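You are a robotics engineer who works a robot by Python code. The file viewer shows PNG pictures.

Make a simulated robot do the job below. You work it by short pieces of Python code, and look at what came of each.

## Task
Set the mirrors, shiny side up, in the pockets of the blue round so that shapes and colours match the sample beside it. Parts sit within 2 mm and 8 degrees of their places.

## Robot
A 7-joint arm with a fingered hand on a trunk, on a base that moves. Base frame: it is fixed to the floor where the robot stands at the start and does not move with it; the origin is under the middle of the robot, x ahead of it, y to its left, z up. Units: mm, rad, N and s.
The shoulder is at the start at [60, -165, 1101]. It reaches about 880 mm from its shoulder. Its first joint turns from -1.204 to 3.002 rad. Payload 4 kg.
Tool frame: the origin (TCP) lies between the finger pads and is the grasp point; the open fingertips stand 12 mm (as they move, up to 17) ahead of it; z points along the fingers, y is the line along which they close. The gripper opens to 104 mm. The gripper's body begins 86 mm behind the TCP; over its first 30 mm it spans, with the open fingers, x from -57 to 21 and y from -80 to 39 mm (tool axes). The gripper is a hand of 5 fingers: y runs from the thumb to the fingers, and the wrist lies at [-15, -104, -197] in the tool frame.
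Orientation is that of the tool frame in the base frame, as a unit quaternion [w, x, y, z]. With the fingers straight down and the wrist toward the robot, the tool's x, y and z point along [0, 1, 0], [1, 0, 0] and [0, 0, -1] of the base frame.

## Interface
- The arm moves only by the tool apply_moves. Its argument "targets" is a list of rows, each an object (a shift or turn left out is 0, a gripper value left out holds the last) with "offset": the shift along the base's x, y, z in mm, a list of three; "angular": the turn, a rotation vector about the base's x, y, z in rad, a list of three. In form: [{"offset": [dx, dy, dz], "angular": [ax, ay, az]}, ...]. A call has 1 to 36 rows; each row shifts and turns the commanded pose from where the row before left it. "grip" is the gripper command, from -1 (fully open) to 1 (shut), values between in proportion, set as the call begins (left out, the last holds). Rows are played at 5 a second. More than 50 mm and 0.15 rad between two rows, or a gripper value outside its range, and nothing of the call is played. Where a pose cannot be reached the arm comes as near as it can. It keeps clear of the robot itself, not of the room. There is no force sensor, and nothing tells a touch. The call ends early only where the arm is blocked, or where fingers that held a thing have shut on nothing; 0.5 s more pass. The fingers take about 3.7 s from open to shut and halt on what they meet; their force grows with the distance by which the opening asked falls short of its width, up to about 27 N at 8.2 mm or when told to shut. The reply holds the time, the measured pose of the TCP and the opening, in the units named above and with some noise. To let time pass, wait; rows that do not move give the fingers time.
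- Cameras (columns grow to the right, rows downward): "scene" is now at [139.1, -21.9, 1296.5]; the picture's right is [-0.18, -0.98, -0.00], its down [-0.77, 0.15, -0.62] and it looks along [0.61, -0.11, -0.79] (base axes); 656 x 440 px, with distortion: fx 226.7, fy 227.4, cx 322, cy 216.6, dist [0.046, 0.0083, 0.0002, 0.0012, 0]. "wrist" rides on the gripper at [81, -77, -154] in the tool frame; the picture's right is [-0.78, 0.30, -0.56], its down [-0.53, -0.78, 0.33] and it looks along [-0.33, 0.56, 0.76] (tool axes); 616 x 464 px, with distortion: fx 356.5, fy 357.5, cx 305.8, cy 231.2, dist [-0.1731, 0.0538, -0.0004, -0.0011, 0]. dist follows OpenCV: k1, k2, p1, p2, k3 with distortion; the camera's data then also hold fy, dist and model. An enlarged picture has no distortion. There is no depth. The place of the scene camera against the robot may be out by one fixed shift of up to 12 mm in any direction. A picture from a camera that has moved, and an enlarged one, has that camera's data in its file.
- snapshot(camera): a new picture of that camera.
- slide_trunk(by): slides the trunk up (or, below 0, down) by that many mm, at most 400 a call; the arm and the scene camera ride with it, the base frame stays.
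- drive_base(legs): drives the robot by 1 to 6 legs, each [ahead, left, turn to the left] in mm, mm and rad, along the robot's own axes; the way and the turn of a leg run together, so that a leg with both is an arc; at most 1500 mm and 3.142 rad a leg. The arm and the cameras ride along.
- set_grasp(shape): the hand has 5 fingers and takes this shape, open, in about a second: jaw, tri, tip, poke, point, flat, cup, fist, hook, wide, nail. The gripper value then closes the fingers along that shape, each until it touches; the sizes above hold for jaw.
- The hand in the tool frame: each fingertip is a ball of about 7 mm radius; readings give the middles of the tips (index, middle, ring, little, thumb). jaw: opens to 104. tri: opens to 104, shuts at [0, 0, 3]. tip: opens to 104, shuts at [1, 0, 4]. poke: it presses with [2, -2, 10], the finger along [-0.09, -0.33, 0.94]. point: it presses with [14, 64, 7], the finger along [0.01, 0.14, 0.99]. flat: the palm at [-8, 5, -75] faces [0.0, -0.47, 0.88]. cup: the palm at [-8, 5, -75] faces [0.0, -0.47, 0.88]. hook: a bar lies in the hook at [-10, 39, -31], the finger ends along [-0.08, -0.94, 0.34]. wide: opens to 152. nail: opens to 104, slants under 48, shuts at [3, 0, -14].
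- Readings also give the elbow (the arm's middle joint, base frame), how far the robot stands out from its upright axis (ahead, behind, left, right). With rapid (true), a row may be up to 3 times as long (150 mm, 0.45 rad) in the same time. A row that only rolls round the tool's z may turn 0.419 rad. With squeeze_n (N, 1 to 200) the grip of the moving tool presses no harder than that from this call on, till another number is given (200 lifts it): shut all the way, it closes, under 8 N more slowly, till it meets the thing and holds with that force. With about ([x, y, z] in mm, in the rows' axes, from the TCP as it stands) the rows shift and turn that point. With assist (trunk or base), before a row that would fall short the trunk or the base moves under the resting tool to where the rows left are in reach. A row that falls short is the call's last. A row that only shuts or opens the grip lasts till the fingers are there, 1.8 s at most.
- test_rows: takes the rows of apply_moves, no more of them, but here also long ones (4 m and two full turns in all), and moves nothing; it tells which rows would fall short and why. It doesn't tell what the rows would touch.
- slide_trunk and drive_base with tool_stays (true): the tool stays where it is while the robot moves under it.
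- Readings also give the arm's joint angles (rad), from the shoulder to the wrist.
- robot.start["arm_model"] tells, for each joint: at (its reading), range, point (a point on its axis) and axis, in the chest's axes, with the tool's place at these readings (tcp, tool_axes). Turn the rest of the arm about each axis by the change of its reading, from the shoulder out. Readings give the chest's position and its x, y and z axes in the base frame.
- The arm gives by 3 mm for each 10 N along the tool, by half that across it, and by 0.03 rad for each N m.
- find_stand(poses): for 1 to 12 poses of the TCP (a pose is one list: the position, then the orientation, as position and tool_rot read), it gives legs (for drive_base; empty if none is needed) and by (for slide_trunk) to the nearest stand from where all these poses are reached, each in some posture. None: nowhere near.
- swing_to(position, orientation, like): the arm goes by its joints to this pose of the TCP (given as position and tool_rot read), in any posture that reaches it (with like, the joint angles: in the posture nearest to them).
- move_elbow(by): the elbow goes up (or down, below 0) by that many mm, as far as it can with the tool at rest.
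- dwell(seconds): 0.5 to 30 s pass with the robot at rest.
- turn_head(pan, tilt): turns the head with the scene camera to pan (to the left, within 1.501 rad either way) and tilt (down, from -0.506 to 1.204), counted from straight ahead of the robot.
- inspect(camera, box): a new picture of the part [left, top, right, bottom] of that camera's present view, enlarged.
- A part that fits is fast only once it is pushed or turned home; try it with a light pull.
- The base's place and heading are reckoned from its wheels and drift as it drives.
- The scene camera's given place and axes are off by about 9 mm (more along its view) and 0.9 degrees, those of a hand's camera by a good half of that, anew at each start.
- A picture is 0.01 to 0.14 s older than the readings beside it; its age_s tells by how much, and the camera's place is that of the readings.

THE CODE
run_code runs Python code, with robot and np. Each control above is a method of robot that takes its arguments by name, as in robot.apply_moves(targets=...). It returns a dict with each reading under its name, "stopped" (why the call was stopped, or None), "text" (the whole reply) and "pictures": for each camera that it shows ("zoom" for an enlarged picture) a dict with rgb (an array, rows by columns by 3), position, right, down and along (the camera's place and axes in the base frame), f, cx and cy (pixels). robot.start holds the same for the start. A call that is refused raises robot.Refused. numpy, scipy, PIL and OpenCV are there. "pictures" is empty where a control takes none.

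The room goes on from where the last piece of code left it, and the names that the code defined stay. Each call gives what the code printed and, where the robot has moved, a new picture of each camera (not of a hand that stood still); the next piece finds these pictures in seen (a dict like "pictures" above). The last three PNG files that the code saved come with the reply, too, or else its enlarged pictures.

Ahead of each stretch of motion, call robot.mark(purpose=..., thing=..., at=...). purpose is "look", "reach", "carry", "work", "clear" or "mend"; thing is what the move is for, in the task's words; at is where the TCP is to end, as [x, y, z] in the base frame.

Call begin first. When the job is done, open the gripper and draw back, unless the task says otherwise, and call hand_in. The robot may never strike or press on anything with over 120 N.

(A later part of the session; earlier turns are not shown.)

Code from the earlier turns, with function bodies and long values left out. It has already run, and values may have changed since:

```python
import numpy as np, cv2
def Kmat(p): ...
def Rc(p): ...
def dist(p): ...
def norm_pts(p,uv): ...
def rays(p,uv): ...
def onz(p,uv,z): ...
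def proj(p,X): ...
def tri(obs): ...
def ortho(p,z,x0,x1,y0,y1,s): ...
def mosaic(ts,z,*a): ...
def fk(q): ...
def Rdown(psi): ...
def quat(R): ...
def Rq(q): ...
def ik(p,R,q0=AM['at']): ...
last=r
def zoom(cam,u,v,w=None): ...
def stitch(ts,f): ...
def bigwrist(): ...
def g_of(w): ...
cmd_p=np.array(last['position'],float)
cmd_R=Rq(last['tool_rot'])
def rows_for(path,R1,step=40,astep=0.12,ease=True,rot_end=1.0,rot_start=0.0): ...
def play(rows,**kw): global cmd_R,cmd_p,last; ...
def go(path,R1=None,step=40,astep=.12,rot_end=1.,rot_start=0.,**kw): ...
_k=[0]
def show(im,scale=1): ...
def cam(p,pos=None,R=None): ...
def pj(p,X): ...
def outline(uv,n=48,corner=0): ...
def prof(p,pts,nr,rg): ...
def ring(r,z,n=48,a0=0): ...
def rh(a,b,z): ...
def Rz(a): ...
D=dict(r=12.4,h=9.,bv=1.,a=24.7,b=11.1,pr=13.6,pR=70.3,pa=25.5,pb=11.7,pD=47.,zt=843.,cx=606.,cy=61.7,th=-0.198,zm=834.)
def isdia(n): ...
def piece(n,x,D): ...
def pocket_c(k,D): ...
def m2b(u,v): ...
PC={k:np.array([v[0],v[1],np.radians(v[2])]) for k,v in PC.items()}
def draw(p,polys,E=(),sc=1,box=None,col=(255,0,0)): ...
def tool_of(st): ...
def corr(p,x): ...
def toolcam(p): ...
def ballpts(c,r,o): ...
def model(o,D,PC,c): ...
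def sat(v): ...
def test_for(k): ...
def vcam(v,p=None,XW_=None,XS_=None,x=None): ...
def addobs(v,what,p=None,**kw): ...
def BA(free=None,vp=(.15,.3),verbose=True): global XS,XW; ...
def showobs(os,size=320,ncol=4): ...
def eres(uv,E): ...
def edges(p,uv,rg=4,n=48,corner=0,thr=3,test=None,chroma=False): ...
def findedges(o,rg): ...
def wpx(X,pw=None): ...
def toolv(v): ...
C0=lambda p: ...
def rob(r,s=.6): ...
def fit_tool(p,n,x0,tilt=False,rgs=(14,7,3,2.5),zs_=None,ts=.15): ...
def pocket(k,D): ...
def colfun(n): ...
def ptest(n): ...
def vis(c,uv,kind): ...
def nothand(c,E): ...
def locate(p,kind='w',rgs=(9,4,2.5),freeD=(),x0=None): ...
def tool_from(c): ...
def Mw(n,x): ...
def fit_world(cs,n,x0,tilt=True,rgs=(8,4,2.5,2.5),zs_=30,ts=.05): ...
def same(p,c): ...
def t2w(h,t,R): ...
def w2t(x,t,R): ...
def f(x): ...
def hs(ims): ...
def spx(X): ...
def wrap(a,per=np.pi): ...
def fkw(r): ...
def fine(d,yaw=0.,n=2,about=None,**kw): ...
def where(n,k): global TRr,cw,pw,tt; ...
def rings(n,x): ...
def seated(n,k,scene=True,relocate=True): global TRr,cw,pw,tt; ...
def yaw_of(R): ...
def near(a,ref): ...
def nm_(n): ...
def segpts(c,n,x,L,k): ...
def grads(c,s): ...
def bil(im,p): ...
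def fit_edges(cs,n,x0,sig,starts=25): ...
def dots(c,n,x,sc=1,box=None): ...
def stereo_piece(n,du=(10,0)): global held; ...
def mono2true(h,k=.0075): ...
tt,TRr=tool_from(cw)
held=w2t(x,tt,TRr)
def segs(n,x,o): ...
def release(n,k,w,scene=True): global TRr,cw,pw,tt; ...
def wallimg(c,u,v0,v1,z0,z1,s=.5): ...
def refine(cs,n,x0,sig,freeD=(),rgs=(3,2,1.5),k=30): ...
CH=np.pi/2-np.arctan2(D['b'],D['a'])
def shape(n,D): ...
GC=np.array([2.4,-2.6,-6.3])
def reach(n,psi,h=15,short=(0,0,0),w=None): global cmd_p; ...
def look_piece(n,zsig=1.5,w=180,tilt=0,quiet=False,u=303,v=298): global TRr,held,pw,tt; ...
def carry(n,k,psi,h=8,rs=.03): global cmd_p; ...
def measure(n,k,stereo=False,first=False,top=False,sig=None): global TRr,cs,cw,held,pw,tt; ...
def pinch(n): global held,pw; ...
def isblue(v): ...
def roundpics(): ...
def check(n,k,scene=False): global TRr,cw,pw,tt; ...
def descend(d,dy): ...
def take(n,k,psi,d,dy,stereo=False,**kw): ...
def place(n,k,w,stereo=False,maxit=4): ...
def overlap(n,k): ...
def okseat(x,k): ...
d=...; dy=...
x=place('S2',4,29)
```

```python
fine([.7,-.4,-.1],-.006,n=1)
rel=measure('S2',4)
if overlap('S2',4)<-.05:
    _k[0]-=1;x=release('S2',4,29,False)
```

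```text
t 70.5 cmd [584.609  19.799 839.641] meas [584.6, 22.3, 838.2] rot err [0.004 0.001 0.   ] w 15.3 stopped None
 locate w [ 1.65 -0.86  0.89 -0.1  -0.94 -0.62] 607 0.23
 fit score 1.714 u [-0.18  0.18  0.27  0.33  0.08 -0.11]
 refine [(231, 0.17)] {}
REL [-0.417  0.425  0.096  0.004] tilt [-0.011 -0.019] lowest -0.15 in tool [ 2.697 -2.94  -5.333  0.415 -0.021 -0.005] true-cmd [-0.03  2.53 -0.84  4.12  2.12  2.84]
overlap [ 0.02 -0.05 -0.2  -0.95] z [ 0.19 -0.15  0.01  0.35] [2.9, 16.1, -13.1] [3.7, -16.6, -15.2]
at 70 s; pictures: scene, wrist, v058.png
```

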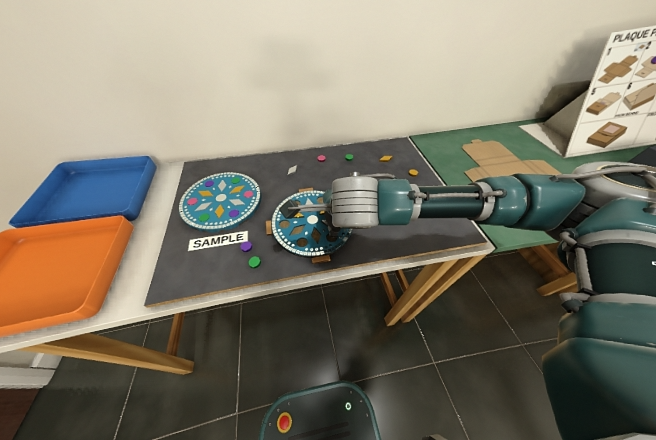

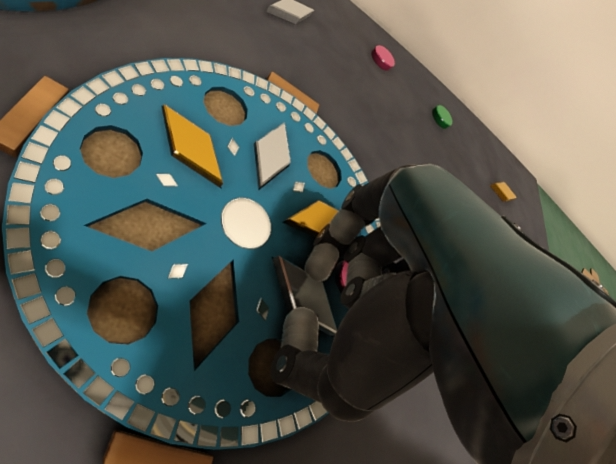

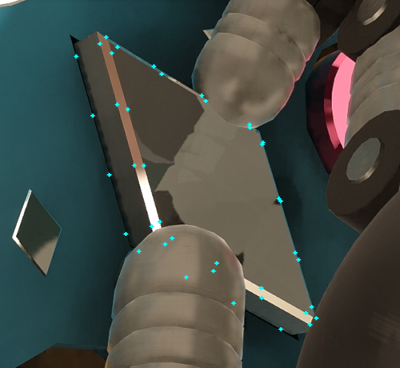

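```python
fine([.4,-.4,.6],0,n=1)
rel=measure('S2',4)
if overlap('S2',4)<-.1:
    _k[0]-=1;x=release('S2',4,29,False)
```

```text
t 70.8 cmd [585.009  19.399 840.241] meas [585.0, 21.8, 838.1] rot err [ 0.006 -0.001  0.002] w 15.3 stopped None
 locate w [ 1.41 -0.72  1.03 -0.33 -1.12 -1.33] 611 0.22
 fit score 1.818 u [-0.13 -0.19 -0.3  -0.28 -0.15 -0.32]
 refine [(228, 0.19)] {}
REL [-0.008 -0.205 -0.059 -0.006] tilt [-0.024 -0.019] lowest -0.41 in tool [ 2.576 -2.928 -5.224  0.424 -0.025 -0.018] true-cmd [ 0.    2.42 -1.49  4.8   1.98  2.77]
overlap [-0.28 -0.7  -0.4  -0.21] z [-0.21 -0.41  0.09  0.29] [2.9, 16.1, -13.1] [3.7, -16.6, -15.2]
t 72.4 cmd [585.009  19.399 840.241] meas [585.8, 22.2, 838.6] rot err [0.004 0.001 0.   ] w 32.4 stopped None
 locate w [ 1.43 -0.73  1.03 -0.34 -1.09 -1.34] 607 0.23
 fit score 2.303 u [ 0.28 -0.35  0.6  -0.14 -0.06  0.07]
 refine [(237, 0.13)] {}
SEAT [ 0.177 -0.162 -2.773] yaw -0.003 tilt [0.001 0.006] true-cmd [ 0.215  1.753 -1.699]
at 72 s; pictures: scene, wrist, v059.png
```

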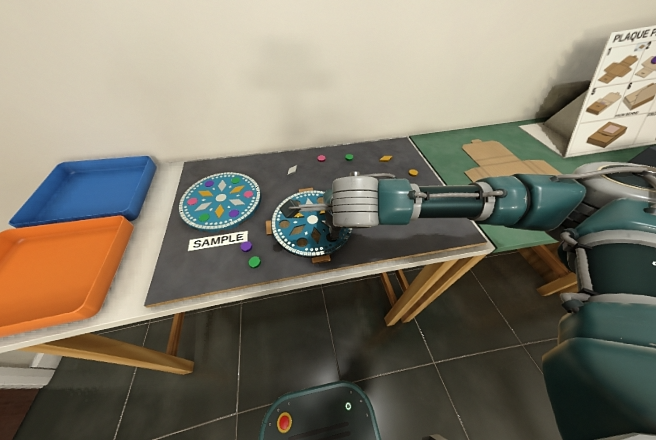

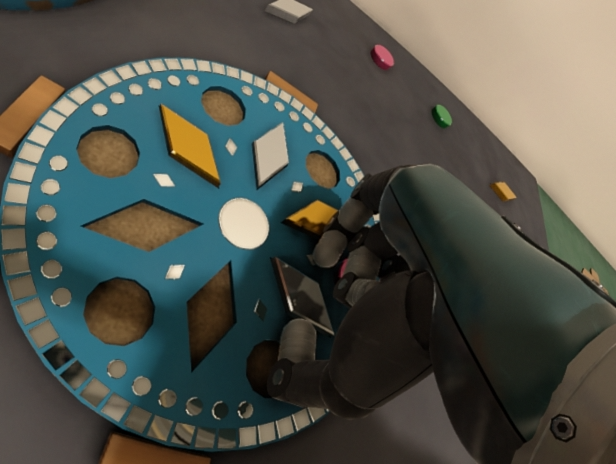

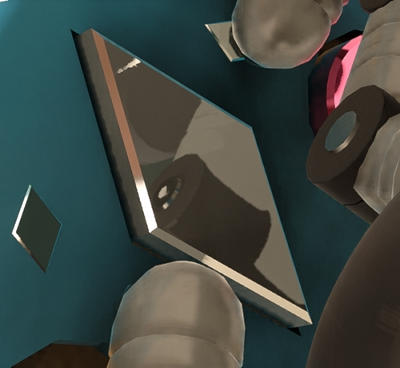

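```python
def bias(psi): p=np.degrees(psi);return np.array([.5-.008*p,2.85+.026*p,-1.])
def place(n,k,w,stereo=False,maxit=5):
    pc,pa=pocket_c(k,D);k0=_k[0]
    for it in range(maxit+1):
        x=t2w(held,tt,TRr);B=rings(n,x)[0];e=B.mean(0)-pc;low=B[:,2].min()-pc[2];ya=wrap(x[3]-pa) if isdia(n) else 0.
        ov=overlap(n,k);gap=tt[2]+5.6-pc[2]      # nails over the round's top
        if (ov<-.03 and (gap<.6 or e[2]<-1.2)) or (ov<-.25 and e[2]<.7):
            _k[0]=k0;return release(n,k,w,stereo)
        if it==maxit: break
        if low>3:
            b=np.clip(.45*(bias(yaw_of(cmd_R))-(tt-cmd_p)),-1,1);fine([-e[0]-b[0],-e[1]-b[1],min(0,.9-min(low,gap))],-ya*.7,n=3)
        elif ov<-.1: fine([-e[0]*.8,-e[1]*.8,-gap+.1],0,n=1)
        elif low>-.4 and gap>-.8: fine([-e[0],-e[1],min(.5,.35-min(low,gap))],-ya*.8,n=2)
        else: break
        _k[0]=k0;measure(n,k,stereo=stereo,top=not isdia(n))
    print('NOT released')
BIAS=np.array([1.,3.,-1.2])
r=reach('G3',near(PC['G3'][2]+CH,-.5))
d,dy=look_piece('G3')
```

```text
yaw -24.13559356785438
t 76.2 cmd [ 759.084 -247.662  844.57 ] meas [758.6, -245.2, 844.7] rot err [-0.001  0.002  0.005] w 29.4 stopped None
 fit score 1.91 u [-0.41  1.01 -0.37  0.19]
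 refine [(238, 0.12)] {}
piece [ 758.082 -239.934  834.045   -1.553] vs map [-0.611  1.474] in tool [ 4.095 -2.201  9.085  2.708 -0.    -0.   ] move [  1.045   1.353 -15.389] dyaw 0.0006 true-cmd [-0.641  3.114 -1.429]
at 76 s; pictures: scene, wrist, v060.png
```

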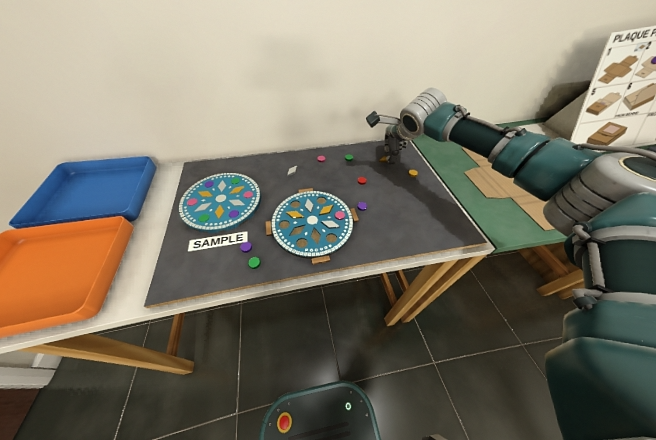

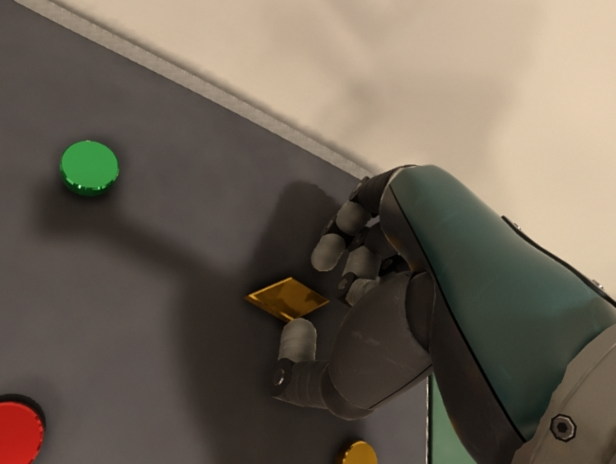

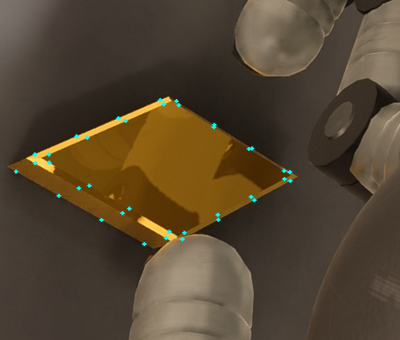

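```python
BIAS=bias(.96)
rel=take('G3',6,.96,d+[-.4,0,-.2],dy,stereo=True)
```

```text
t 77.3 cmd [ 759.729 -246.309  828.781] meas [760.5, -242.6, 828.5] rot err [-0.003  0.001  0.005] w 29.4 stopped None
 fit score 1.773 u [0.19 1.1  0.84 0.29]
 refine [(199, 0.14)] {}
piece [ 759.056 -240.015  835.466   -1.552] vs map [0.364 1.393] in tool [ 2.369 -2.283 -6.774  2.708 -0.    -0.   ] move [ 0.278 -0.154  0.475] dyaw 0.0004 true-cmd [ 0.461  3.18  -0.078]
t 78.7 cmd [ 759.729 -246.309  828.781] meas [760.5, -242.4, 829.0] rot err [0.    0.    0.005] w 16.2 stopped None
[3.4, 15.3, -13.3] [2.1, -16.8, -15.3]
 fit score 1.53 u [-0.62  0.3  -0.71  0.46  0.01 -0.34]
 refine [(178, 0.19)] {}
held [ 2.269 -2.848 -6.203  2.695 -0.007 -0.001]
yaw 53.752402016374816
t 83.8 cmd [570.851  66.338 846.855] meas [569.7, 69.2, 846.3] rot err [0.002 0.006 0.002] w 15.3 stopped None
[3.4, 15.3, -13.3] [3.2, -16.3, -15.5]
 locate w [ 0.77 -0.97 -0.3  -1.08 -1.4   0.42] 353 0.29
 locate s [-0.14 -0.11  0.12 -0.15 -0.    0.  ] 461 0.18
 fit score 3.185 u [ 0.26  0.18 -1.24 -0.52  0.13 -0.09]
 refine [(195, 0.17), (232, 0.12)] {}
REL [-0.546  0.12   7.243 -0.012] tilt [ 0.016 -0.021] lowest 6.8 in tool [ 2.17  -2.556 -5.199  2.711 -0.025 -0.008] true-cmd [-0.77  4.25 -0.77  3.47  4.94  3.93]
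at 84 s; pictures: scene, wrist, v061.png
```

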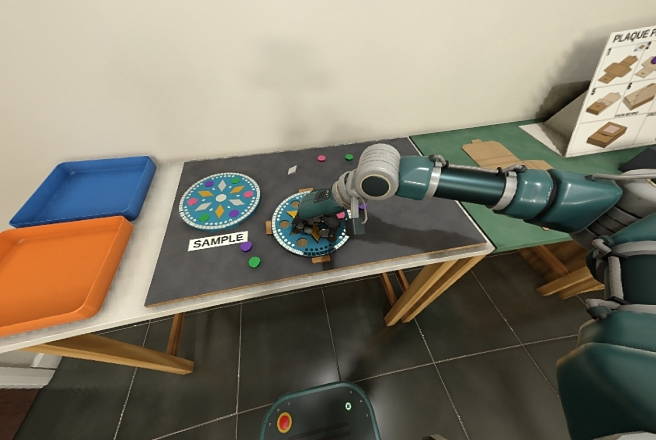

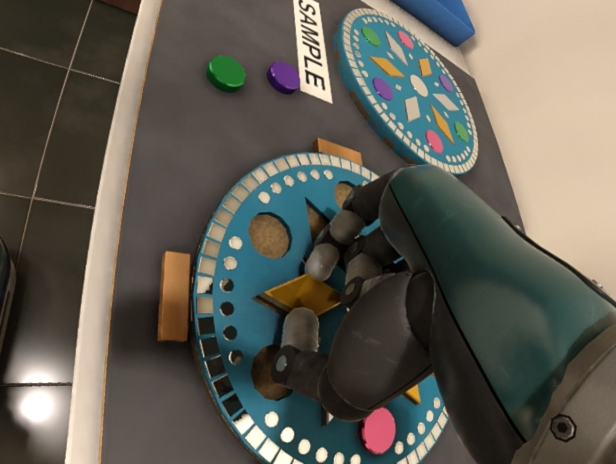

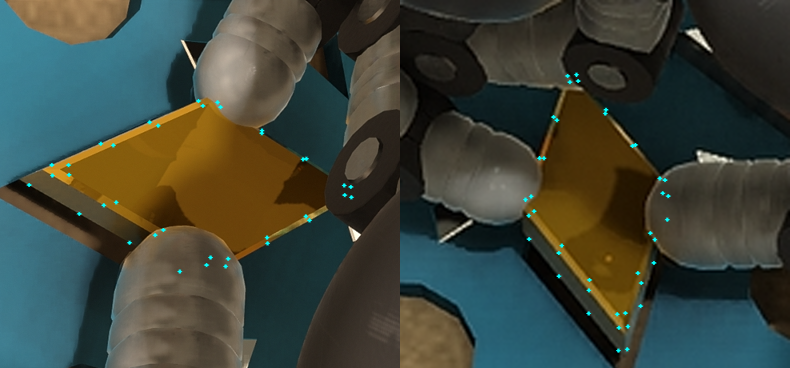

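```python
x=place('G3',6,30,stereo=True)
if okseat(x,6):
    psi=near(PC['S3'][2]+CH,.2);BIAS=bias(psi)+[.5,0,-.3]
    r=reach('S3',psi)
    d,dy=look_piece('S3')
```

```text
overlap [-0.56 -0.3   0.01 -0.34] z [7.69 7.47 6.8  7.02] [3.4, 15.3, -13.3] [3.2, -16.3, -15.5]
t 84.8 cmd [570.941  66.163 840.958] meas [569.8, 67.8, 839.9] rot err [ 0.003 -0.003  0.002] w 15.3 stopped None
 locate w [-0.23  0.29 -0.36 -0.98 -0.92 -0.83] 338 0.28
 locate s [-0.03 -0.14  0.13 -0.23 -0.16  0.26] 482 0.2
 fit score 3.069 u [-0.02  0.08 -0.31  0.07 -0.13 -0.19]
 refine [(202, 0.16), (224, 0.17)] {}
REL [-0.548 -0.383  1.685 -0.004] tilt [ 0.013 -0.028] lowest 1.05 in tool [ 2.161 -2.536 -5.145  2.712 -0.027 -0.016] true-cmd [-0.86  3.93 -0.36  1.09 -0.29  3.85]
overlap [-0.24 -0.76 -0.14  0.02] z [2.32 1.9  1.05 1.48] [3.4, 15.3, -13.3] [3.2, -16.3, -15.5]
t 85.4 cmd [571.385  66.497 840.257] meas [570.5, 69.0, 840.2] rot err [ 0.003 -0.005 -0.002] w 15.3 stopped None
 locate w [-0.49 -1.46 -0.03  0.56 -0.79  1.43] 335 0.32
 locate s [ 0.   -0.08  0.07 -0.19 -0.07  0.02] 470 0.2
 fit score 2.931 u [-0.58 -0.15  0.69  0.25 -0.43  0.41]
 refine [(204, 0.14), (201, 0.2)] {}
REL [-0.041  0.634  1.361 -0.004] tilt [ 0.015 -0.027] lowest 0.78 in tool [ 2.276 -2.634 -5.335  2.711 -0.028 -0.013] true-cmd [-0.64  4.62 -0.17  0.69 -1.22  0.27]
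overlap [-0.06  0.11  0.19 -1.1 ] z [1.95 1.59 0.78 1.13] [3.4, 15.3, -13.3] [3.2, -16.3, -15.5]
t 86.5 cmd [571.327  65.807 839.829] meas [570.8, 70.0, 837.9] rot err [ 0.003 -0.003 -0.005] w 15.3 stopped None
 locate w [ 0.04 -0.73 -0.73  0.17 -1.22  0.82] 329 0.29
 locate s [-0.   -0.11  0.11 -0.25 -0.13  0.15] 478 0.2
 fit score 3.036 u [-0.21 -0.02  0.1   0.23 -0.3   0.34]
 refine [(197, 0.15), (192, 0.16)] {}
REL [-0.015  0.029  0.46  -0.004] tilt [ 0.014 -0.027] lowest -0.13 in tool [ 2.274 -2.634 -5.332  2.711 -0.027 -0.014] true-cmd [-0.56  4.71 -0.64  0.96 -1.36 -3.41]
overlap [-0.51 -0.39 -0.39 -0.6 ] z [ 1.05  0.68 -0.13  0.24] [3.4, 15.3, -13.3] [3.2, -16.3, -15.5]
t 88.0 cmd [571.327  65.807 839.829] meas [570.7, 70.1, 837.9] rot err [ 0.003 -0.003 -0.005] w 30.1 stopped None
 locate w [ 0.02 -0.63 -0.72  0.29 -1.29  0.74] 327 0.33
 locate s [-0.03 -0.14  0.14 -0.24 -0.12  0.21] 459 0.21
 fit score 3.391 u [-0.47 -0.38  0.03 -0.68 -0.18 -0.12]
 refine [(224, 0.09), (163, 0.19)] {}
SEAT [-0.339 -0.285 -3.458] yaw -0.013 tilt [-0.003 -0.006] true-cmd [-0.575  4.782 -0.589]
yaw 13.054926909382495
t 91.0 cmd [817.45   45.956 844.67 ] meas [818.4, 50.3, 843.3] rot err [0.    0.    0.003] w 30.1 stopped None
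 fit score 1.909 u [-1.16  1.44  0.49  0.39]
 refine [(240, 0.15)] {}
piece [813.802  52.846 834.714  -0.902] vs map [-1.469  1.949] in tool [ 2.631 -3.254  8.697  2.707  0.    -0.   ] move [ -0.718   0.027 -14.996] dyaw 0.0015 true-cmd [ 0.144  5.111 -1.261]
at 91 s; pictures: scene, wrist, v062.png, v063.png
```

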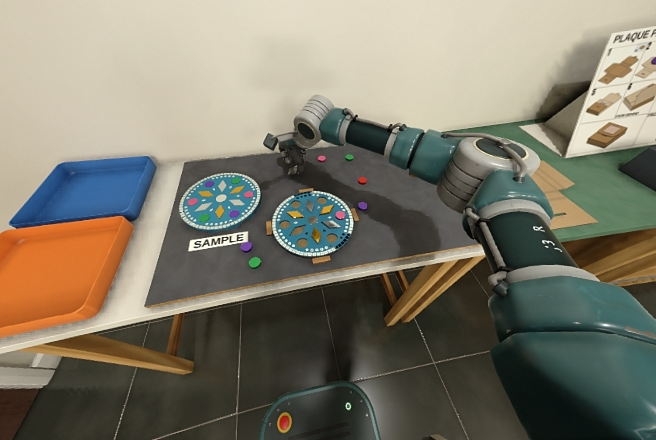

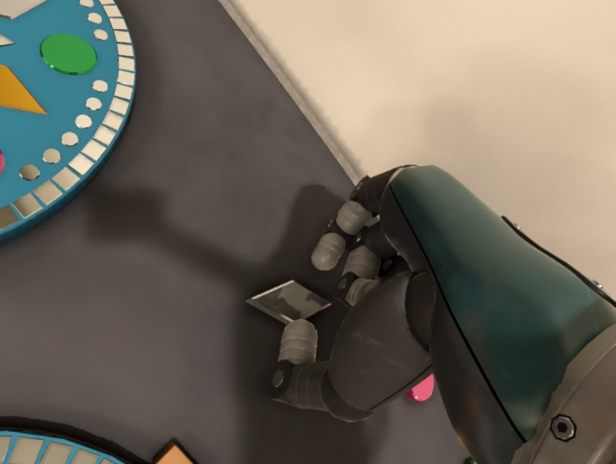

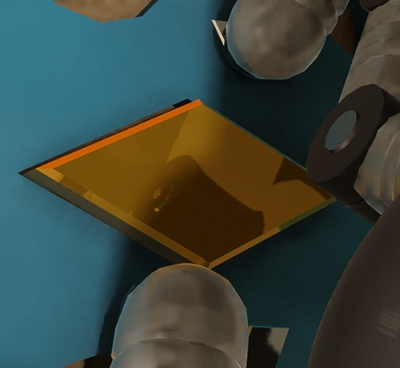

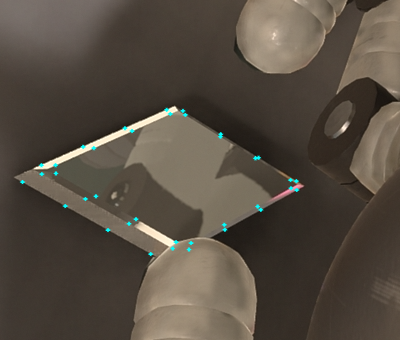

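```python
BIAS=bias(-.1)
rel=take('S3',8,-.1,d+[0,0,-.2],dy)
```

```text
t 92.1 cmd [816.731  45.983 829.274] meas [817.2, 49.2, 828.7] rot err [0.    0.    0.002] w 30.3 stopped None
 fit score 1.953 u [-0.76  0.23  0.79  0.2 ]
 refine [(215, 0.16)] {}
piece [814.276  51.136 835.529  -0.906] vs map [-0.994  0.24 ] in tool [ 2.049 -1.674 -6.67   2.707 -0.    -0.   ] move [ 0.982 -0.129  0.37 ] dyaw 0.0013 true-cmd [-0.358  3.523 -0.411]
t 93.5 cmd [816.731  45.983 829.274] meas [817.1, 49.2, 829.0] rot err [0.    0.    0.002] w 16.8 stopped None
[3.4, 14.9, -14.2] [2.0, -16.6, -14.7]
 fit score 1.64 u [-0.97  0.08 -0.24  0.39  0.12 -0.55]
 refine [(187, 0.16)] {}
held [ 2.24  -2.511 -6.346  2.697 -0.008 -0.002]
yaw -6.127722713959766
t 96.2 cmd [599.74  100.129 846.712] meas [599.0, 103.8, 846.3] rot err [ 0.003  0.003 -0.001] w 16.2 stopped None
[3.4, 14.9, -14.2] [2.0, -16.6, -14.7]
 locate w [ 0.35 -1.39  0.41 -0.61 -0.03 -0.02] 362 0.26
 fit score 1.651 u [-0.11  0.   -0.4  -1.26 -0.25 -0.55]
 refine [(187, 0.16)] {}
REL [-0.57   1.104  7.874 -0.039] tilt [-0.019 -0.036] lowest 7.15 in tool [ 2.1   -2.505 -5.723  2.736 -0.038 -0.015] true-cmd [-0.03  3.96 -0.52  2.44  3.36  0.23]
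at 96 s; pictures: scene, wrist, v064.png
```

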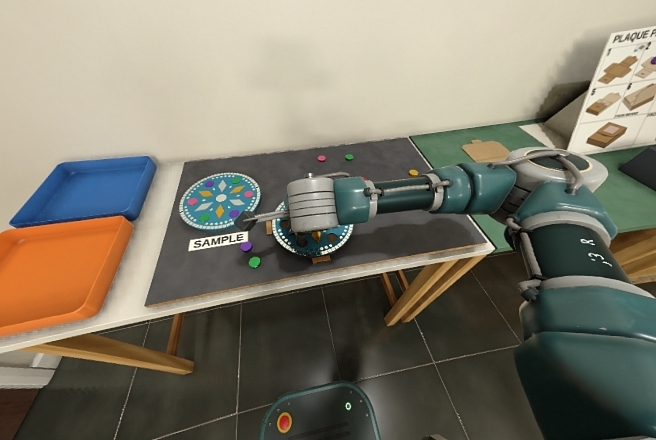

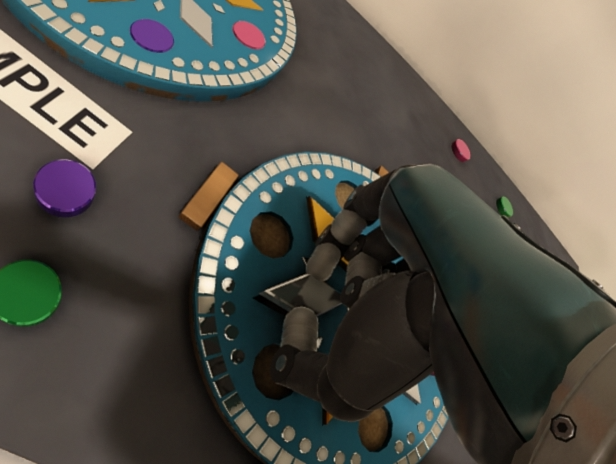

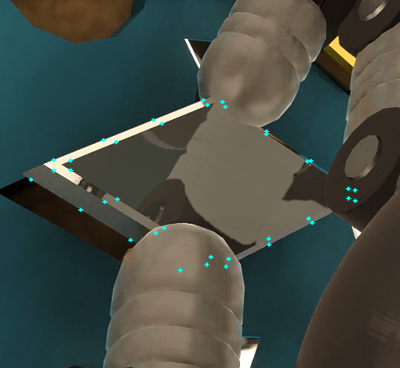

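```python
def place(n,k,w,stereo=False,maxit=5):
    pc,pa=pocket_c(k,D);k0=_k[0]
    for it in range(maxit+1):
        x=t2w(held,tt,TRr);B=rings(n,x)[0];e=B.mean(0)-pc;low=B[:,2].min()-pc[2];ya=wrap(x[3]-pa) if isdia(n) else 0.
        yc=-(ya-np.clip(.3*ya,-.003,.003));ov=overlap(n,k);gap=tt[2]+5.6-pc[2]      # nails over the round's top
        if (ov<-.03 and (gap<.6 or e[2]<-1.2)) or (ov<-.22 and e[2]<.8):
            _k[0]=k0;return release(n,k,w,stereo)
        if it==maxit: break
        if low>3:
            b=np.clip(.35*(bias(yaw_of(cmd_R))-(tt-cmd_p)),-1,1);fine([-e[0]-b[0],-e[1]-b[1],min(0,.8-min(low,gap))],yc,n=3)
        elif ov<-.1: fine([-e[0]*.8,-e[1]*.8,-gap+.1],0,n=1)
        elif low>-.4 and gap>-.8: fine([-e[0],-e[1],min(.5,.35-min(low,gap))],yc,n=2)
        else: break
        _k[0]=k0;measure(n,k,stereo=stereo,top=not isdia(n))
    print('NOT released')
x=place('S3',8,29)
```

```text
overlap [-0.09 -0.31  0.72  0.18] z [8.61 8.21 7.15 7.54] [3.4, 14.9, -14.2] [2.0, -16.6, -14.7]
t 97.3 cmd [599.971  99.54  840.367] meas [600.2, 102.8, 839.8] rot err [ 0.004  0.001 -0.001] w 16.2 stopped None
 locate w [ 1.07 -0.41  0.67 -0.97 -0.37 -0.3 ] 351 0.3
 fit score 1.829 u [ 0.02  0.01 -0.01 -0.02 -0.04  0.07]
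 refine [(192, 0.15)] {}
REL [-0.876 -0.099  1.633 -0.003] tilt [-0.018 -0.037] lowest 0.91 in tool [ 2.122 -2.533 -5.775  2.736 -0.038 -0.015] true-cmd [-0.46  3.41 -0.47  3.28  3.22  0.71]
overlap [ 0.16 -1.19  0.09  0.2 ] z [2.36 1.97 0.91 1.3 ] [3.4, 14.9, -14.2] [2.0, -16.6, -14.7]
t 98.5 cmd [600.71   99.705 839.806] meas [600.7, 102.7, 840.3] rot err [ 0.004  0.001 -0.003] w 16.2 stopped None
 locate w [ 0.64 -1.19  0.72 -0.62 -0.38 -0.66] 348 0.26
 fit score 1.821 u [-0.07  0.07  0.1  -0.05  0.    0.02]
 refine [(192, 0.15)] {}
REL [ 0.239 -0.692  1.147 -0.003] tilt [-0.017 -0.038] lowest 0.43 in tool [ 2.123 -2.535 -5.776  2.736 -0.039 -0.015] true-cmd [-0.08  2.65 -0.39  3.62  2.48 -1.87]
overlap [-0.2  -0.07 -0.73 -0.29] z [1.87 1.5  0.43 0.8 ] [3.4, 14.9, -14.2] [2.0, -16.6, -14.7]
t 99.2 cmd [600.331 100.461 839.727] meas [599.7, 103.9, 837.9] rot err [ 0.006 -0.     0.005] w 16.3 stopped None
 locate w [ 0.74 -0.33 -0.56 -0.88 -0.19  1.6 ] 339 0.25
 fit score 1.8 u [ 0.4  -0.6   0.47  1.34  0.1   0.61]
 refine [(193, 0.16)] {}
REL [-0.223  0.547  0.475  0.019] tilt [-0.016 -0.021] lowest -0.08 in tool [ 1.914 -2.381 -5.835  2.722 -0.022 -0.015] true-cmd [-0.29  3.38 -1.04  4.15  2.99  4.34]
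overlap [-0.31 -0.2   0.07 -0.43] z [ 1.03  0.63 -0.08  0.32] [3.4, 14.9, -14.2] [2.0, -16.6, -14.7]
t 99.9 cmd [600.478  99.974 840.161] meas [599.4, 102.7, 839.2] rot err [ 0.004 -0.002 -0.003] w 16.3 stopped None
 locate w [ 0.83 -1.38  0.85  0.14 -1.24 -0.66] 344 0.27
 fit score 1.853 u [-0.12  0.09  0.23  0.02 -0.02 -0.21]
 refine [(192, 0.17)] {}
REL [ 0.172 -0.699  0.441 -0.001] tilt [-0.017 -0.022] lowest -0.14 in tool [ 1.919 -2.406 -5.854  2.721 -0.024 -0.015] true-cmd [-0.04  2.56 -1.52  4.35 -0.49 -0.43]
overlap [-0.18 -0.2  -0.88 -0.18] z [ 1.02  0.62 -0.14  0.26] [3.4, 14.9, -14.2] [2.0, -16.6, -14.7]
t 101.5 cmd [600.478  99.974 840.161] meas [599.5, 102.8, 839.3] rot err [ 0.006 -0.003 -0.   ] w 29.4 stopped None
 locate w [ 0.79 -1.49  0.8  -0.02 -1.24 -0.29] 340 0.29
 fit score 2.223 u [ 0.37 -0.23  0.54 -0.07  0.03 -0.07]
 refine [(210, 0.14)] {}
SEAT [ 0.425 -0.373 -3.291] yaw -0.003 tilt [-0.005 -0.001] true-cmd [ 0.062  2.69  -1.369]
at 101 s; pictures: scene, wrist, v065.png
```

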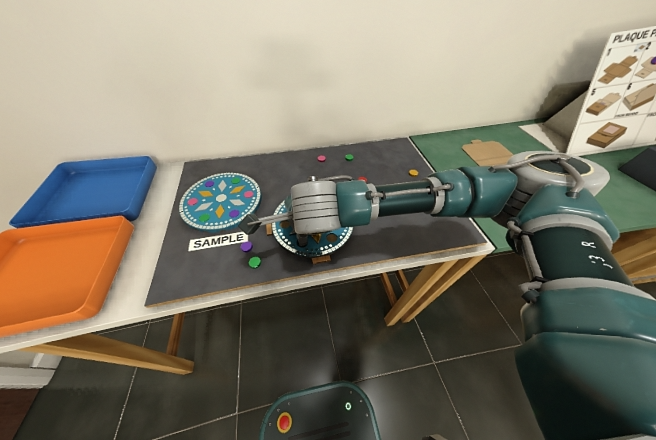

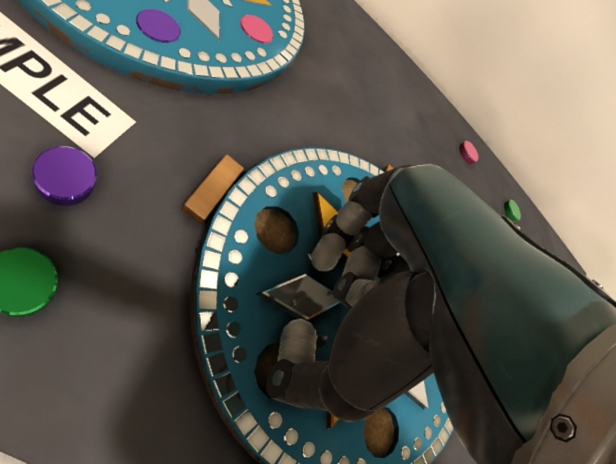

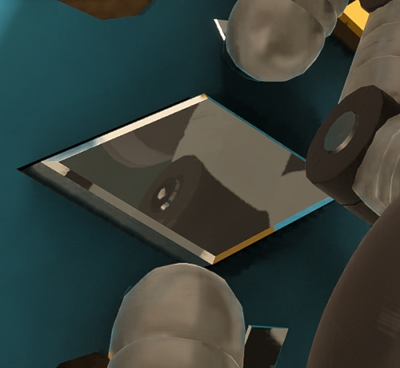

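```python
def place(n,k,w,stereo=False,maxit=5):
    pc,pa=pocket_c(k,D);k0=_k[0]
    for it in range(maxit+1):
        x=t2w(held,tt,TRr);B=rings(n,x)[0];e=B.mean(0)-pc;low=B[:,2].min()-pc[2]
        ov=overlap(n,k);gap=tt[2]+5.3-pc[2]      # nails over the round's top
        if (ov<-.03 and (gap<.6 or e[2]<-1.2)) or (ov<-.2 and e[2]<.8):
            _k[0]=k0;return release(n,k,w,stereo)
        if it==maxit: break
        if low>3:
            b=np.clip(.35*(bias(yaw_of(cmd_R))-(tt-cmd_p)),-1,1);fine([-e[0]-b[0],-e[1]-b[1],min(0,.9-min(low,gap))],0,n=3)
        elif ov<-.1: fine([-e[0]*.5,-e[1]*.5,-gap+.2],0,n=1)
        elif low>-.4 and gap>-.8: fine([-e[0]*.7,-e[1]*.7,min(.5,.45-min(low,gap))],0,n=2)
        else: break
        _k[0]=k0;measure(n,k,stereo=stereo,top=True)
    print('NOT released')
def reach(n,psi,h=15,w=None):
    global cmd_p
    R1=Rdown(psi);g=np.r_[PC[n][:2],D['zm']]-R1@GC;print('yaw',np.degrees(psi))
    robot.mark(purpose="reach",thing=nm_(n),at=[*map(float,g.round(1))])
    e=g-bias(psi)+[0,0,h];zt=872;p0=cmd_p.copy();cmd_p=p0+[0,0,8]
    rows=[dict(offset=[0,0,8])]+rows_for([np.r_[p0[:2],zt],np.r_[e[:2],zt],e+[0,0,4]],R1,38,.12,True,.92,.12)+[dict(offset=[0,0,-3]),dict(offset=[0,0,-1])]
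    cmd_p=p0;return play(rows,**({} if w is None else dict(grip=g_of(w))))
psi7=D['th']+np.radians(60)
r=reach('g1',psi7-.08,w=35)
d,dy=look_piece('g1',w=140)
```

```text
yaw 44.75758643925375
t 104.7 cmd [557.473 214.43  844.37 ] meas [557.8, 218.3, 842.7] rot err [0.003 0.001 0.004] w 35.4 stopped None
 fit score 1.504 u [-0.48 -0.36 -0.58]
 refine [(201, 0.23)] {}
piece [553.293 217.777 833.95    0.176] vs map [-0.786 -0.541] in tool [ 0.849 -2.746  8.653  2.18   0.    -0.   ] move [  0.979  -1.215 -14.952] dyaw 0.0 true-cmd [-1.629  4.695 -1.772]
at 105 s; pictures: scene, wrist, v066.png
```

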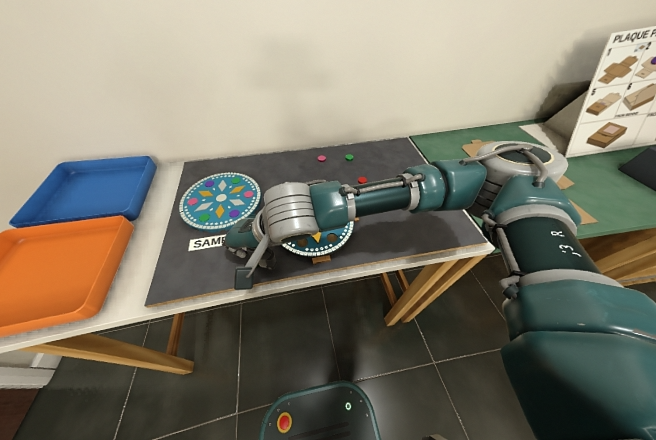

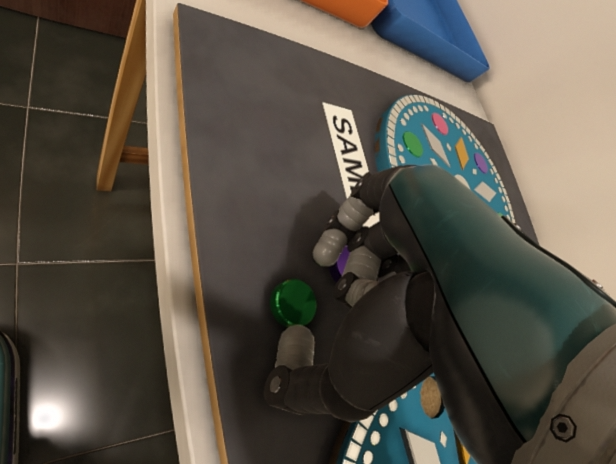

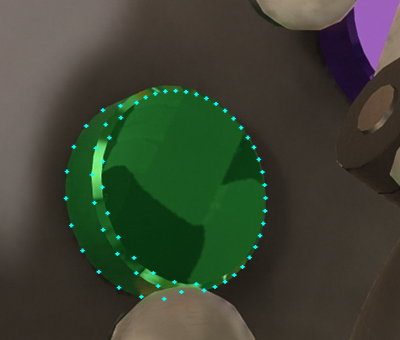

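```python
BIAS=bias(psi7)
rel=take('g1',7,psi7,d*[.8,.8,1]+[0,0,-.2],0,stereo=True)
```

```text
t 105.7 cmd [558.256 213.458 829.018] meas [558.2, 216.6, 828.7] rot err [0.003 0.001 0.004] w 35.4 stopped None
 fit score 1.674 u [-0.56  0.15 -0.02]
 refine [(205, 0.2)] {}
piece [553.166 218.547 834.733   0.176] vs map [-0.912  0.23 ] in tool [ 2.254 -3.263 -6.891  2.179 -0.    -0.   ] move [-0.365 -0.572  0.592] dyaw 0.0 true-cmd [-1.198  5.796 -1.183]
t 107.3 cmd [558.256 213.458 829.018] meas [558.1, 216.4, 829.2] rot err [ 0.002 -0.001  0.004] w 18.5 stopped None
[3.4, 16.1, -13.2] [3.2, -18.3, -15.3]
 fit score 1.465 u [ 0.13  0.5  -0.97 -0.51 -0.23]
 refine [(165, 0.26)] {}
held [ 2.435 -2.709 -6.217  2.179 -0.001 -0.004]
yaw 49.34124880030033
t 109.5 cmd [564.002 102.911 846.841] meas [563.2, 106.6, 845.2] rot err [0.    0.    0.001] w 18.5 stopped None
[3.2, 15.7, -13.6] [3.2, -18.3, -15.3]
 locate w [-0.58 -0.14  0.55  0.08 -0.91  0.15] 123 0.27
 locate s [-0.   -0.27  0.02 -0.51 -0.13  0.31] 276 0.28
 fit score 2.789 u [ 0.18  0.15 -0.75  0.02  0.14]
 refine [(158, 0.25), (185, 0.44)] {}
REL [-1.692  0.944  7.65   0.   ] tilt [ 0.01  -0.009] lowest 7.48 in tool [ 2.576 -2.601 -6.004  2.179 -0.014 -0.   ] true-cmd [-1.56  4.9  -1.14 -0.5   0.89  1.32]
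at 110 s; pictures: scene, wrist, v067.png
```

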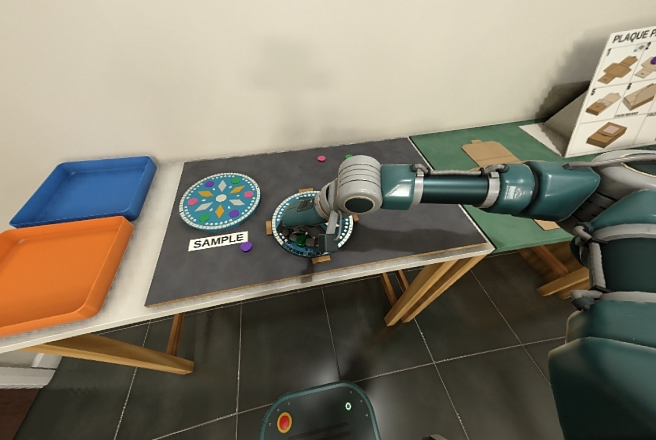

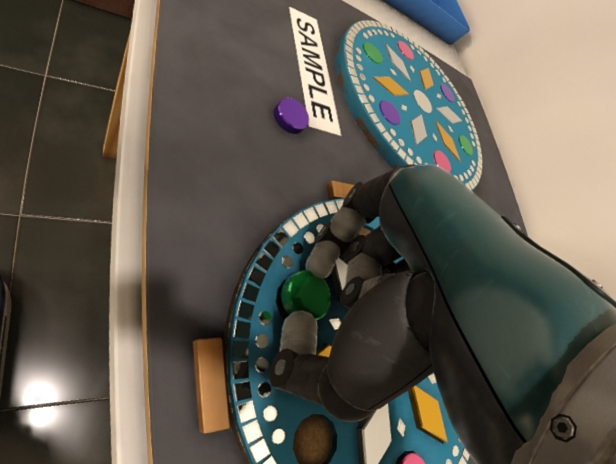

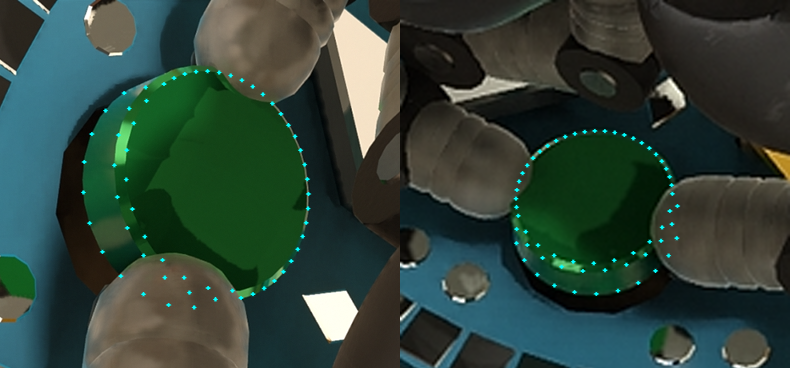

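```python
psi11=D['th']+np.radians(30)
x=place('g1',7,34,stereo=True)
if okseat(x,7):
    r=reach('pu1',psi11+.1)
    d,dy=look_piece('pu1',w=140)
```

```text
overlap 1.35 z 7.6 [3.2, 15.7, -13.6] [3.2, -18.3, -15.3]
t 110.5 cmd [565.079 102.2   840.799] meas [564.9, 106.2, 839.4] rot err [0.    0.    0.001] w 18.5 stopped None
 locate w [ 0.73 -1.12 -0.22  0.04 -0.39 -0.35] 122 0.31
 locate s [-0.17 -0.28 -0.04 -0.46  0.16  0.34] 293 0.28
 fit score 2.68 u [ 0.46 -0.08 -0.37 -0.73 -0.35]
 refine [(130, 0.28), (134, 0.46)] {}
REL [ 0.755 -0.451  1.354  0.   ] tilt [ 0.007 -0.01 ] lowest 1.2 in tool [ 2.569 -2.614 -6.007  2.179 -0.012 -0.003] true-cmd [-0.17  4.24 -1.39 -0.76 -0.55  1.94]
overlap 0.33 z 1.43 [3.2, 15.7, -13.6] [3.2, -18.3, -15.3]
t 111.1 cmd [564.525 102.496 840.6  ] meas [563.5, 106.8, 839.4] rot err [-0.001 -0.002  0.001] w 18.5 stopped None
 locate w [ 0.55 -1.18 -0.45  0.48 -0.1  -0.44] 118 0.3
 locate s [-0.1  -0.3  -0.07 -0.52  0.07  0.24] 288 0.26
 fit score 2.664 u [ 0.51 -0.06 -0.28 -0.5  -0.34]
 refine [(126, 0.3), (134, 0.27)] {}
REL [0.084 0.064 1.962 0.   ] tilt [ 0.007 -0.009] lowest 1.81 in tool [ 2.566 -2.612 -6.011  2.179 -0.012 -0.002] true-cmd [-0.3   4.45 -0.59 -1.32  0.21  0.42]
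overlap -0.42 z 2.11 [3.2, 15.7, -13.6] [3.2, -18.3, -15.3]
t 111.6 cmd [564.466 102.45  839.55 ] meas [564.8, 105.5, 839.2] rot err [0.    0.    0.001] w 18.9 stopped None
 locate w [-0.32 -1.29  0.91  0.22 -0.43  0.66] 108 0.27
 locate s [-0.02 -0.26 -0.1  -0.48 -0.04  0.29] 285 0.27
 fit score 2.685 u [ 0.23 -0.21 -0.02 -0.76 -0.26]
 refine [(129, 0.31), (139, 0.27)] {}
REL [0.286 0.375 0.454 0.   ] tilt [ 0.007 -0.009] lowest 0.31 in tool [ 2.63  -2.697 -6.149  2.179 -0.012 -0.002] true-cmd [ 0.07  4.83 -1.19 -1.01 -0.1   1.87]
overlap -0.07 z 0.58 [3.2, 15.7, -13.6] [3.2, -18.3, -15.3]
t 113.2 cmd [564.466 102.45  839.55 ] meas [564.8, 105.5, 839.3] rot err [0.    0.    0.001] w 35.8 stopped None
 locate w [-0.28 -1.27  0.96  0.49 -0.72  0.52] 105 0.24
 locate s [-0.06 -0.15 -0.15 -0.26 -0.01  0.17] 270 0.28
 fit score 3.044 u [ 0.19  0.38  0.1  -0.03 -0.26]
 refine [(172, 0.23), (159, 0.27)] {}
SEAT [ 0.079  0.307 -3.347] yaw 0.0 tilt [ 0.    -0.007] true-cmd [ 0.031  4.832 -1.006]
yaw 25.070826751608564
t 115.3 cmd [603.889 223.102 844.37 ] meas [604.2, 226.4, 843.0] rot err [ 0.002  0.003 -0.   ] w 34.6 stopped None
 fit score 1.565 u [-0.18 -0.58  0.31]
 refine [(194, 0.24)] {}
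piece [600.457 226.835 835.347   0.461] vs map [-0.36 -0.84] in tool [ 1.615 -3.783  8.929  1.547 -0.    -0.   ] move [ -0.755  -1.204 -15.229] dyaw 0.0 true-cmd [ 0.687  3.867 -0.099]
at 115 s; pictures: scene, wrist, v068.png, v069.png
```

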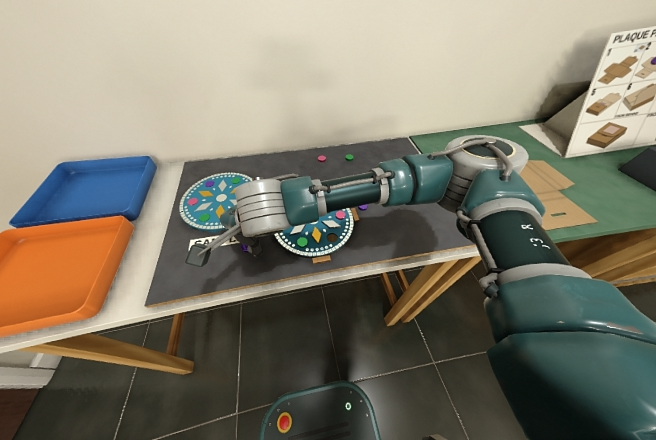

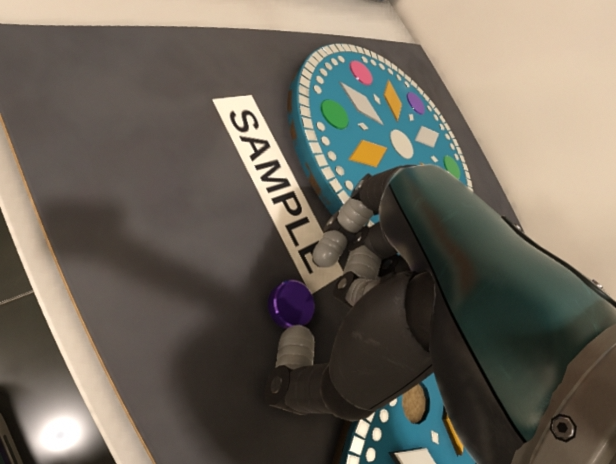

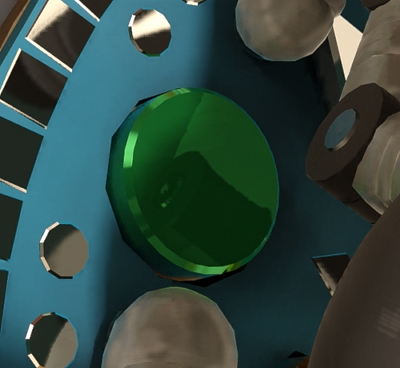

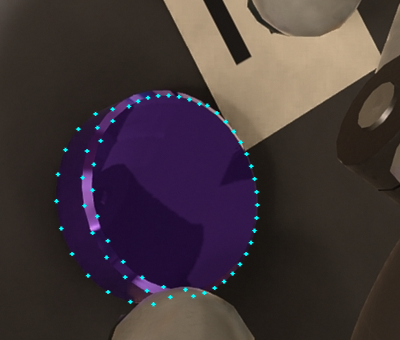

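```python
BIAS=bias(psi11)
rel=take('pu1',11,psi11,d*[.8,.8,1]+[0,0,-.1],0)
```

```text
t 116.4 cmd [603.285 222.139 828.841] meas [603.6, 225.5, 829.0] rot err [ 0.002  0.003 -0.   ] w 34.6 stopped None
 fit score 1.647 u [-0.8  -0.1   0.55]
 refine [(200, 0.2)] {}
piece [599.892 227.375 834.943   0.461] vs map [-0.924 -0.301] in tool [ 2.667 -2.948 -6.331  1.547 -0.    -0.   ] move [-0.428  0.094  0.031] dyaw 0.0 true-cmd [ 0.405  4.078 -0.232]
t 118.0 cmd [603.285 222.139 828.841] meas [603.3, 225.2, 828.8] rot err [ 0.002  0.003 -0.   ] w 18.8 stopped None
[3.1, 16.5, -13.2] [2.6, -18.8, -14.5]
 fit score 1.411 u [ 0.19  0.32 -0.11 -0.2  -0.81]
 refine [(168, 0.21)] {}
held [ 2.782 -2.562 -6.049  1.547 -0.005 -0.004]
yaw 19.341248800300335
t 120.3 cmd [682.641  79.021 847.01 ] meas [681.8, 82.9, 845.9] rot err [ 0.007 -0.005  0.001] w 18.5 stopped None
[3.1, 16.5, -13.2] [3.3, -17.8, -15.2]
 locate w [ 0.38 -1.44  0.88  0.98 -1.61  0.4 ] 256 0.43
 fit score 1.484 u [-0.09 -0.1  -0.26  0.29  0.2 ]
 refine [(155, 0.25)] {}
REL [-0.329 -0.178  8.019  0.   ] tilt [ 0.017 -0.015] lowest 7.73 in tool [ 2.697 -2.575 -5.832  1.547 -0.02   0.011] true-cmd [ 0.02  3.29 -0.76  5.22 -2.77  0.72]
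at 120 s; pictures: scene, wrist, v070.png
```

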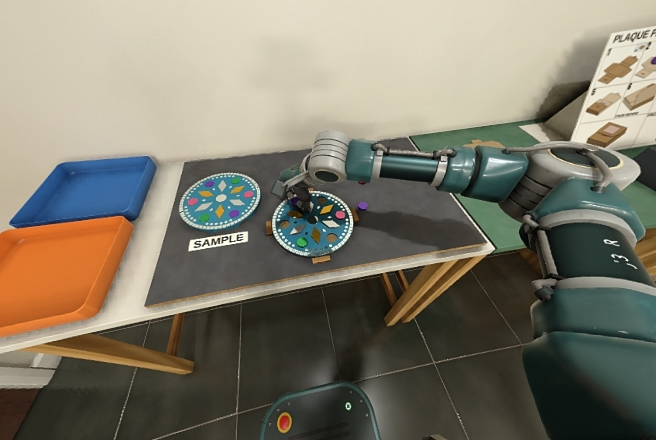

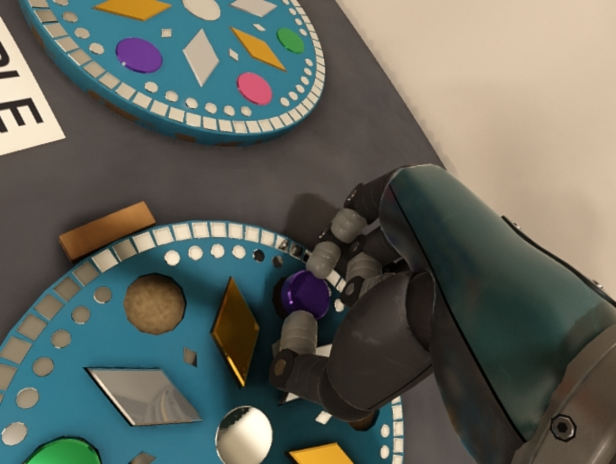

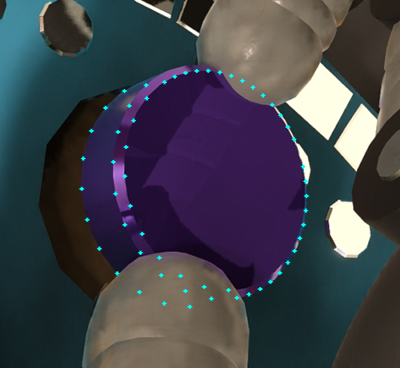

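```python
psi9=D['th']
x=place('pu1',11,34)
if okseat(x,11):
    r=reach('pk1',np.radians(4))
    d,dy=look_piece('pk1',w=140)
```

```text
overlap -0.27 z 7.74 [3.1, 16.5, -13.2] [3.3, -17.8, -15.2]
t 121.2 cmd [682.799  79.114 840.423] meas [683.1, 81.1, 840.2] rot err [ 0.007 -0.005  0.001] w 18.5 stopped None
 locate w [ 1.03 -0.12  0.9   1.19 -0.66  0.35] 244 0.41
 fit score 1.506 u [-0.06 -0.07  0.03 -0.38  0.37]
 refine [(120, 0.22)] {}
REL [1.219 0.084 1.17  0.   ] tilt [ 0.016 -0.01 ] lowest 0.93 in tool [ 2.773 -2.677 -5.97   1.547 -0.015  0.012] true-cmd [ 1.52  3.42 -1.17  4.88 -1.76  0.67]
overlap 0.71 z 1.32 [3.1, 16.5, -13.2] [3.3, -17.8, -15.2]
t 121.9 cmd [681.919  79.014 840.375] meas [682.3, 81.8, 838.8] rot err [ 0.003 -0.002  0.001] w 18.5 stopped None
 locate w [ 1.   -1.24  0.17  1.43 -0.68  0.41] 243 0.43
 fit score 1.483 u [ 0.24 -0.18 -0.01 -0.64 -0.07]
 refine [(125, 0.27)] {}
REL [0.349 0.738 1.581 0.   ] tilt [ 0.014 -0.014] lowest 1.33 in tool [ 2.756 -2.644 -5.96   1.547 -0.018  0.009] true-cmd [ 1.5   4.17 -0.69  3.31 -1.99  0.92]
overlap 0.33 z 1.81 [3.1, 16.5, -13.2] [3.3, -17.8, -15.2]
t 122.5 cmd [681.638  78.461 839.903] meas [681.3, 82.2, 840.3] rot err [ 0.007 -0.005  0.001] w 18.5 stopped None
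 locate w [ 0.03 -0.09 -0.41  0.2  -1.11  1.09] 238 0.4
 fit score 1.522 u [ 0.19 -0.2   0.01 -0.47 -0.03]
 refine [(131, 0.27)] {}
REL [-0.93  -0.388  1.244  0.   ] tilt [ 0.015 -0.016] lowest 0.96 in tool [ 2.74  -2.625 -5.95   1.547 -0.021  0.009] true-cmd [ 0.48  3.62 -0.55  4.66 -2.29  0.56]
overlap 0.34 z 0.97 [3.1, 16.5, -13.2] [3.3, -17.8, -15.2]
t 123.2 cmd [682.247  78.693 839.759] meas [683.1, 82.4, 838.4] rot err [ 0.007 -0.005  0.001] w 18.5 stopped None
 locate w [ 1.    0.14  0.62  0.8  -1.47  1.23] 246 0.44
 fit score 1.52 u [ 0.09 -0.17  0.04 -0.56  0.05]
 refine [(128, 0.24)] {}
REL [-0.212  0.885  1.035  0.   ] tilt [ 0.015 -0.017] lowest 0.75 in tool [ 2.738 -2.626 -5.947  1.547 -0.021  0.008] true-cmd [ 0.59  4.66 -0.61  4.43 -3.34  0.88]
overlap 0.39 z 1.2 [3.1, 16.5, -13.2] [3.3, -17.8, -15.2]
t 123.6 cmd [682.351  78.035 839.817] meas [683.8, 82.2, 838.0] rot err [ 0.007 -0.005  0.001] w 18.5 stopped None
 locate w [ 0.98  0.72 -0.35 -0.21 -0.    2.06] 240 0.41
 fit score 1.503 u [ 0.04 -0.16  0.04 -0.52  0.26]
 refine [(132, 0.25)] {}
REL [ 0.563 -0.117  0.585  0.   ] tilt [ 0.015 -0.015] lowest 0.32 in tool [ 2.719 -2.617 -5.904  1.547 -0.019  0.009] true-cmd [ 1.24  4.33 -1.08  4.6  -2.04  0.76]
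overlap 0.05 z 0.79 [3.1, 16.5, -13.2] [3.3, -17.8, -15.2]
NOT released
at 124 s; pictures: scene, wrist, v071.png
```

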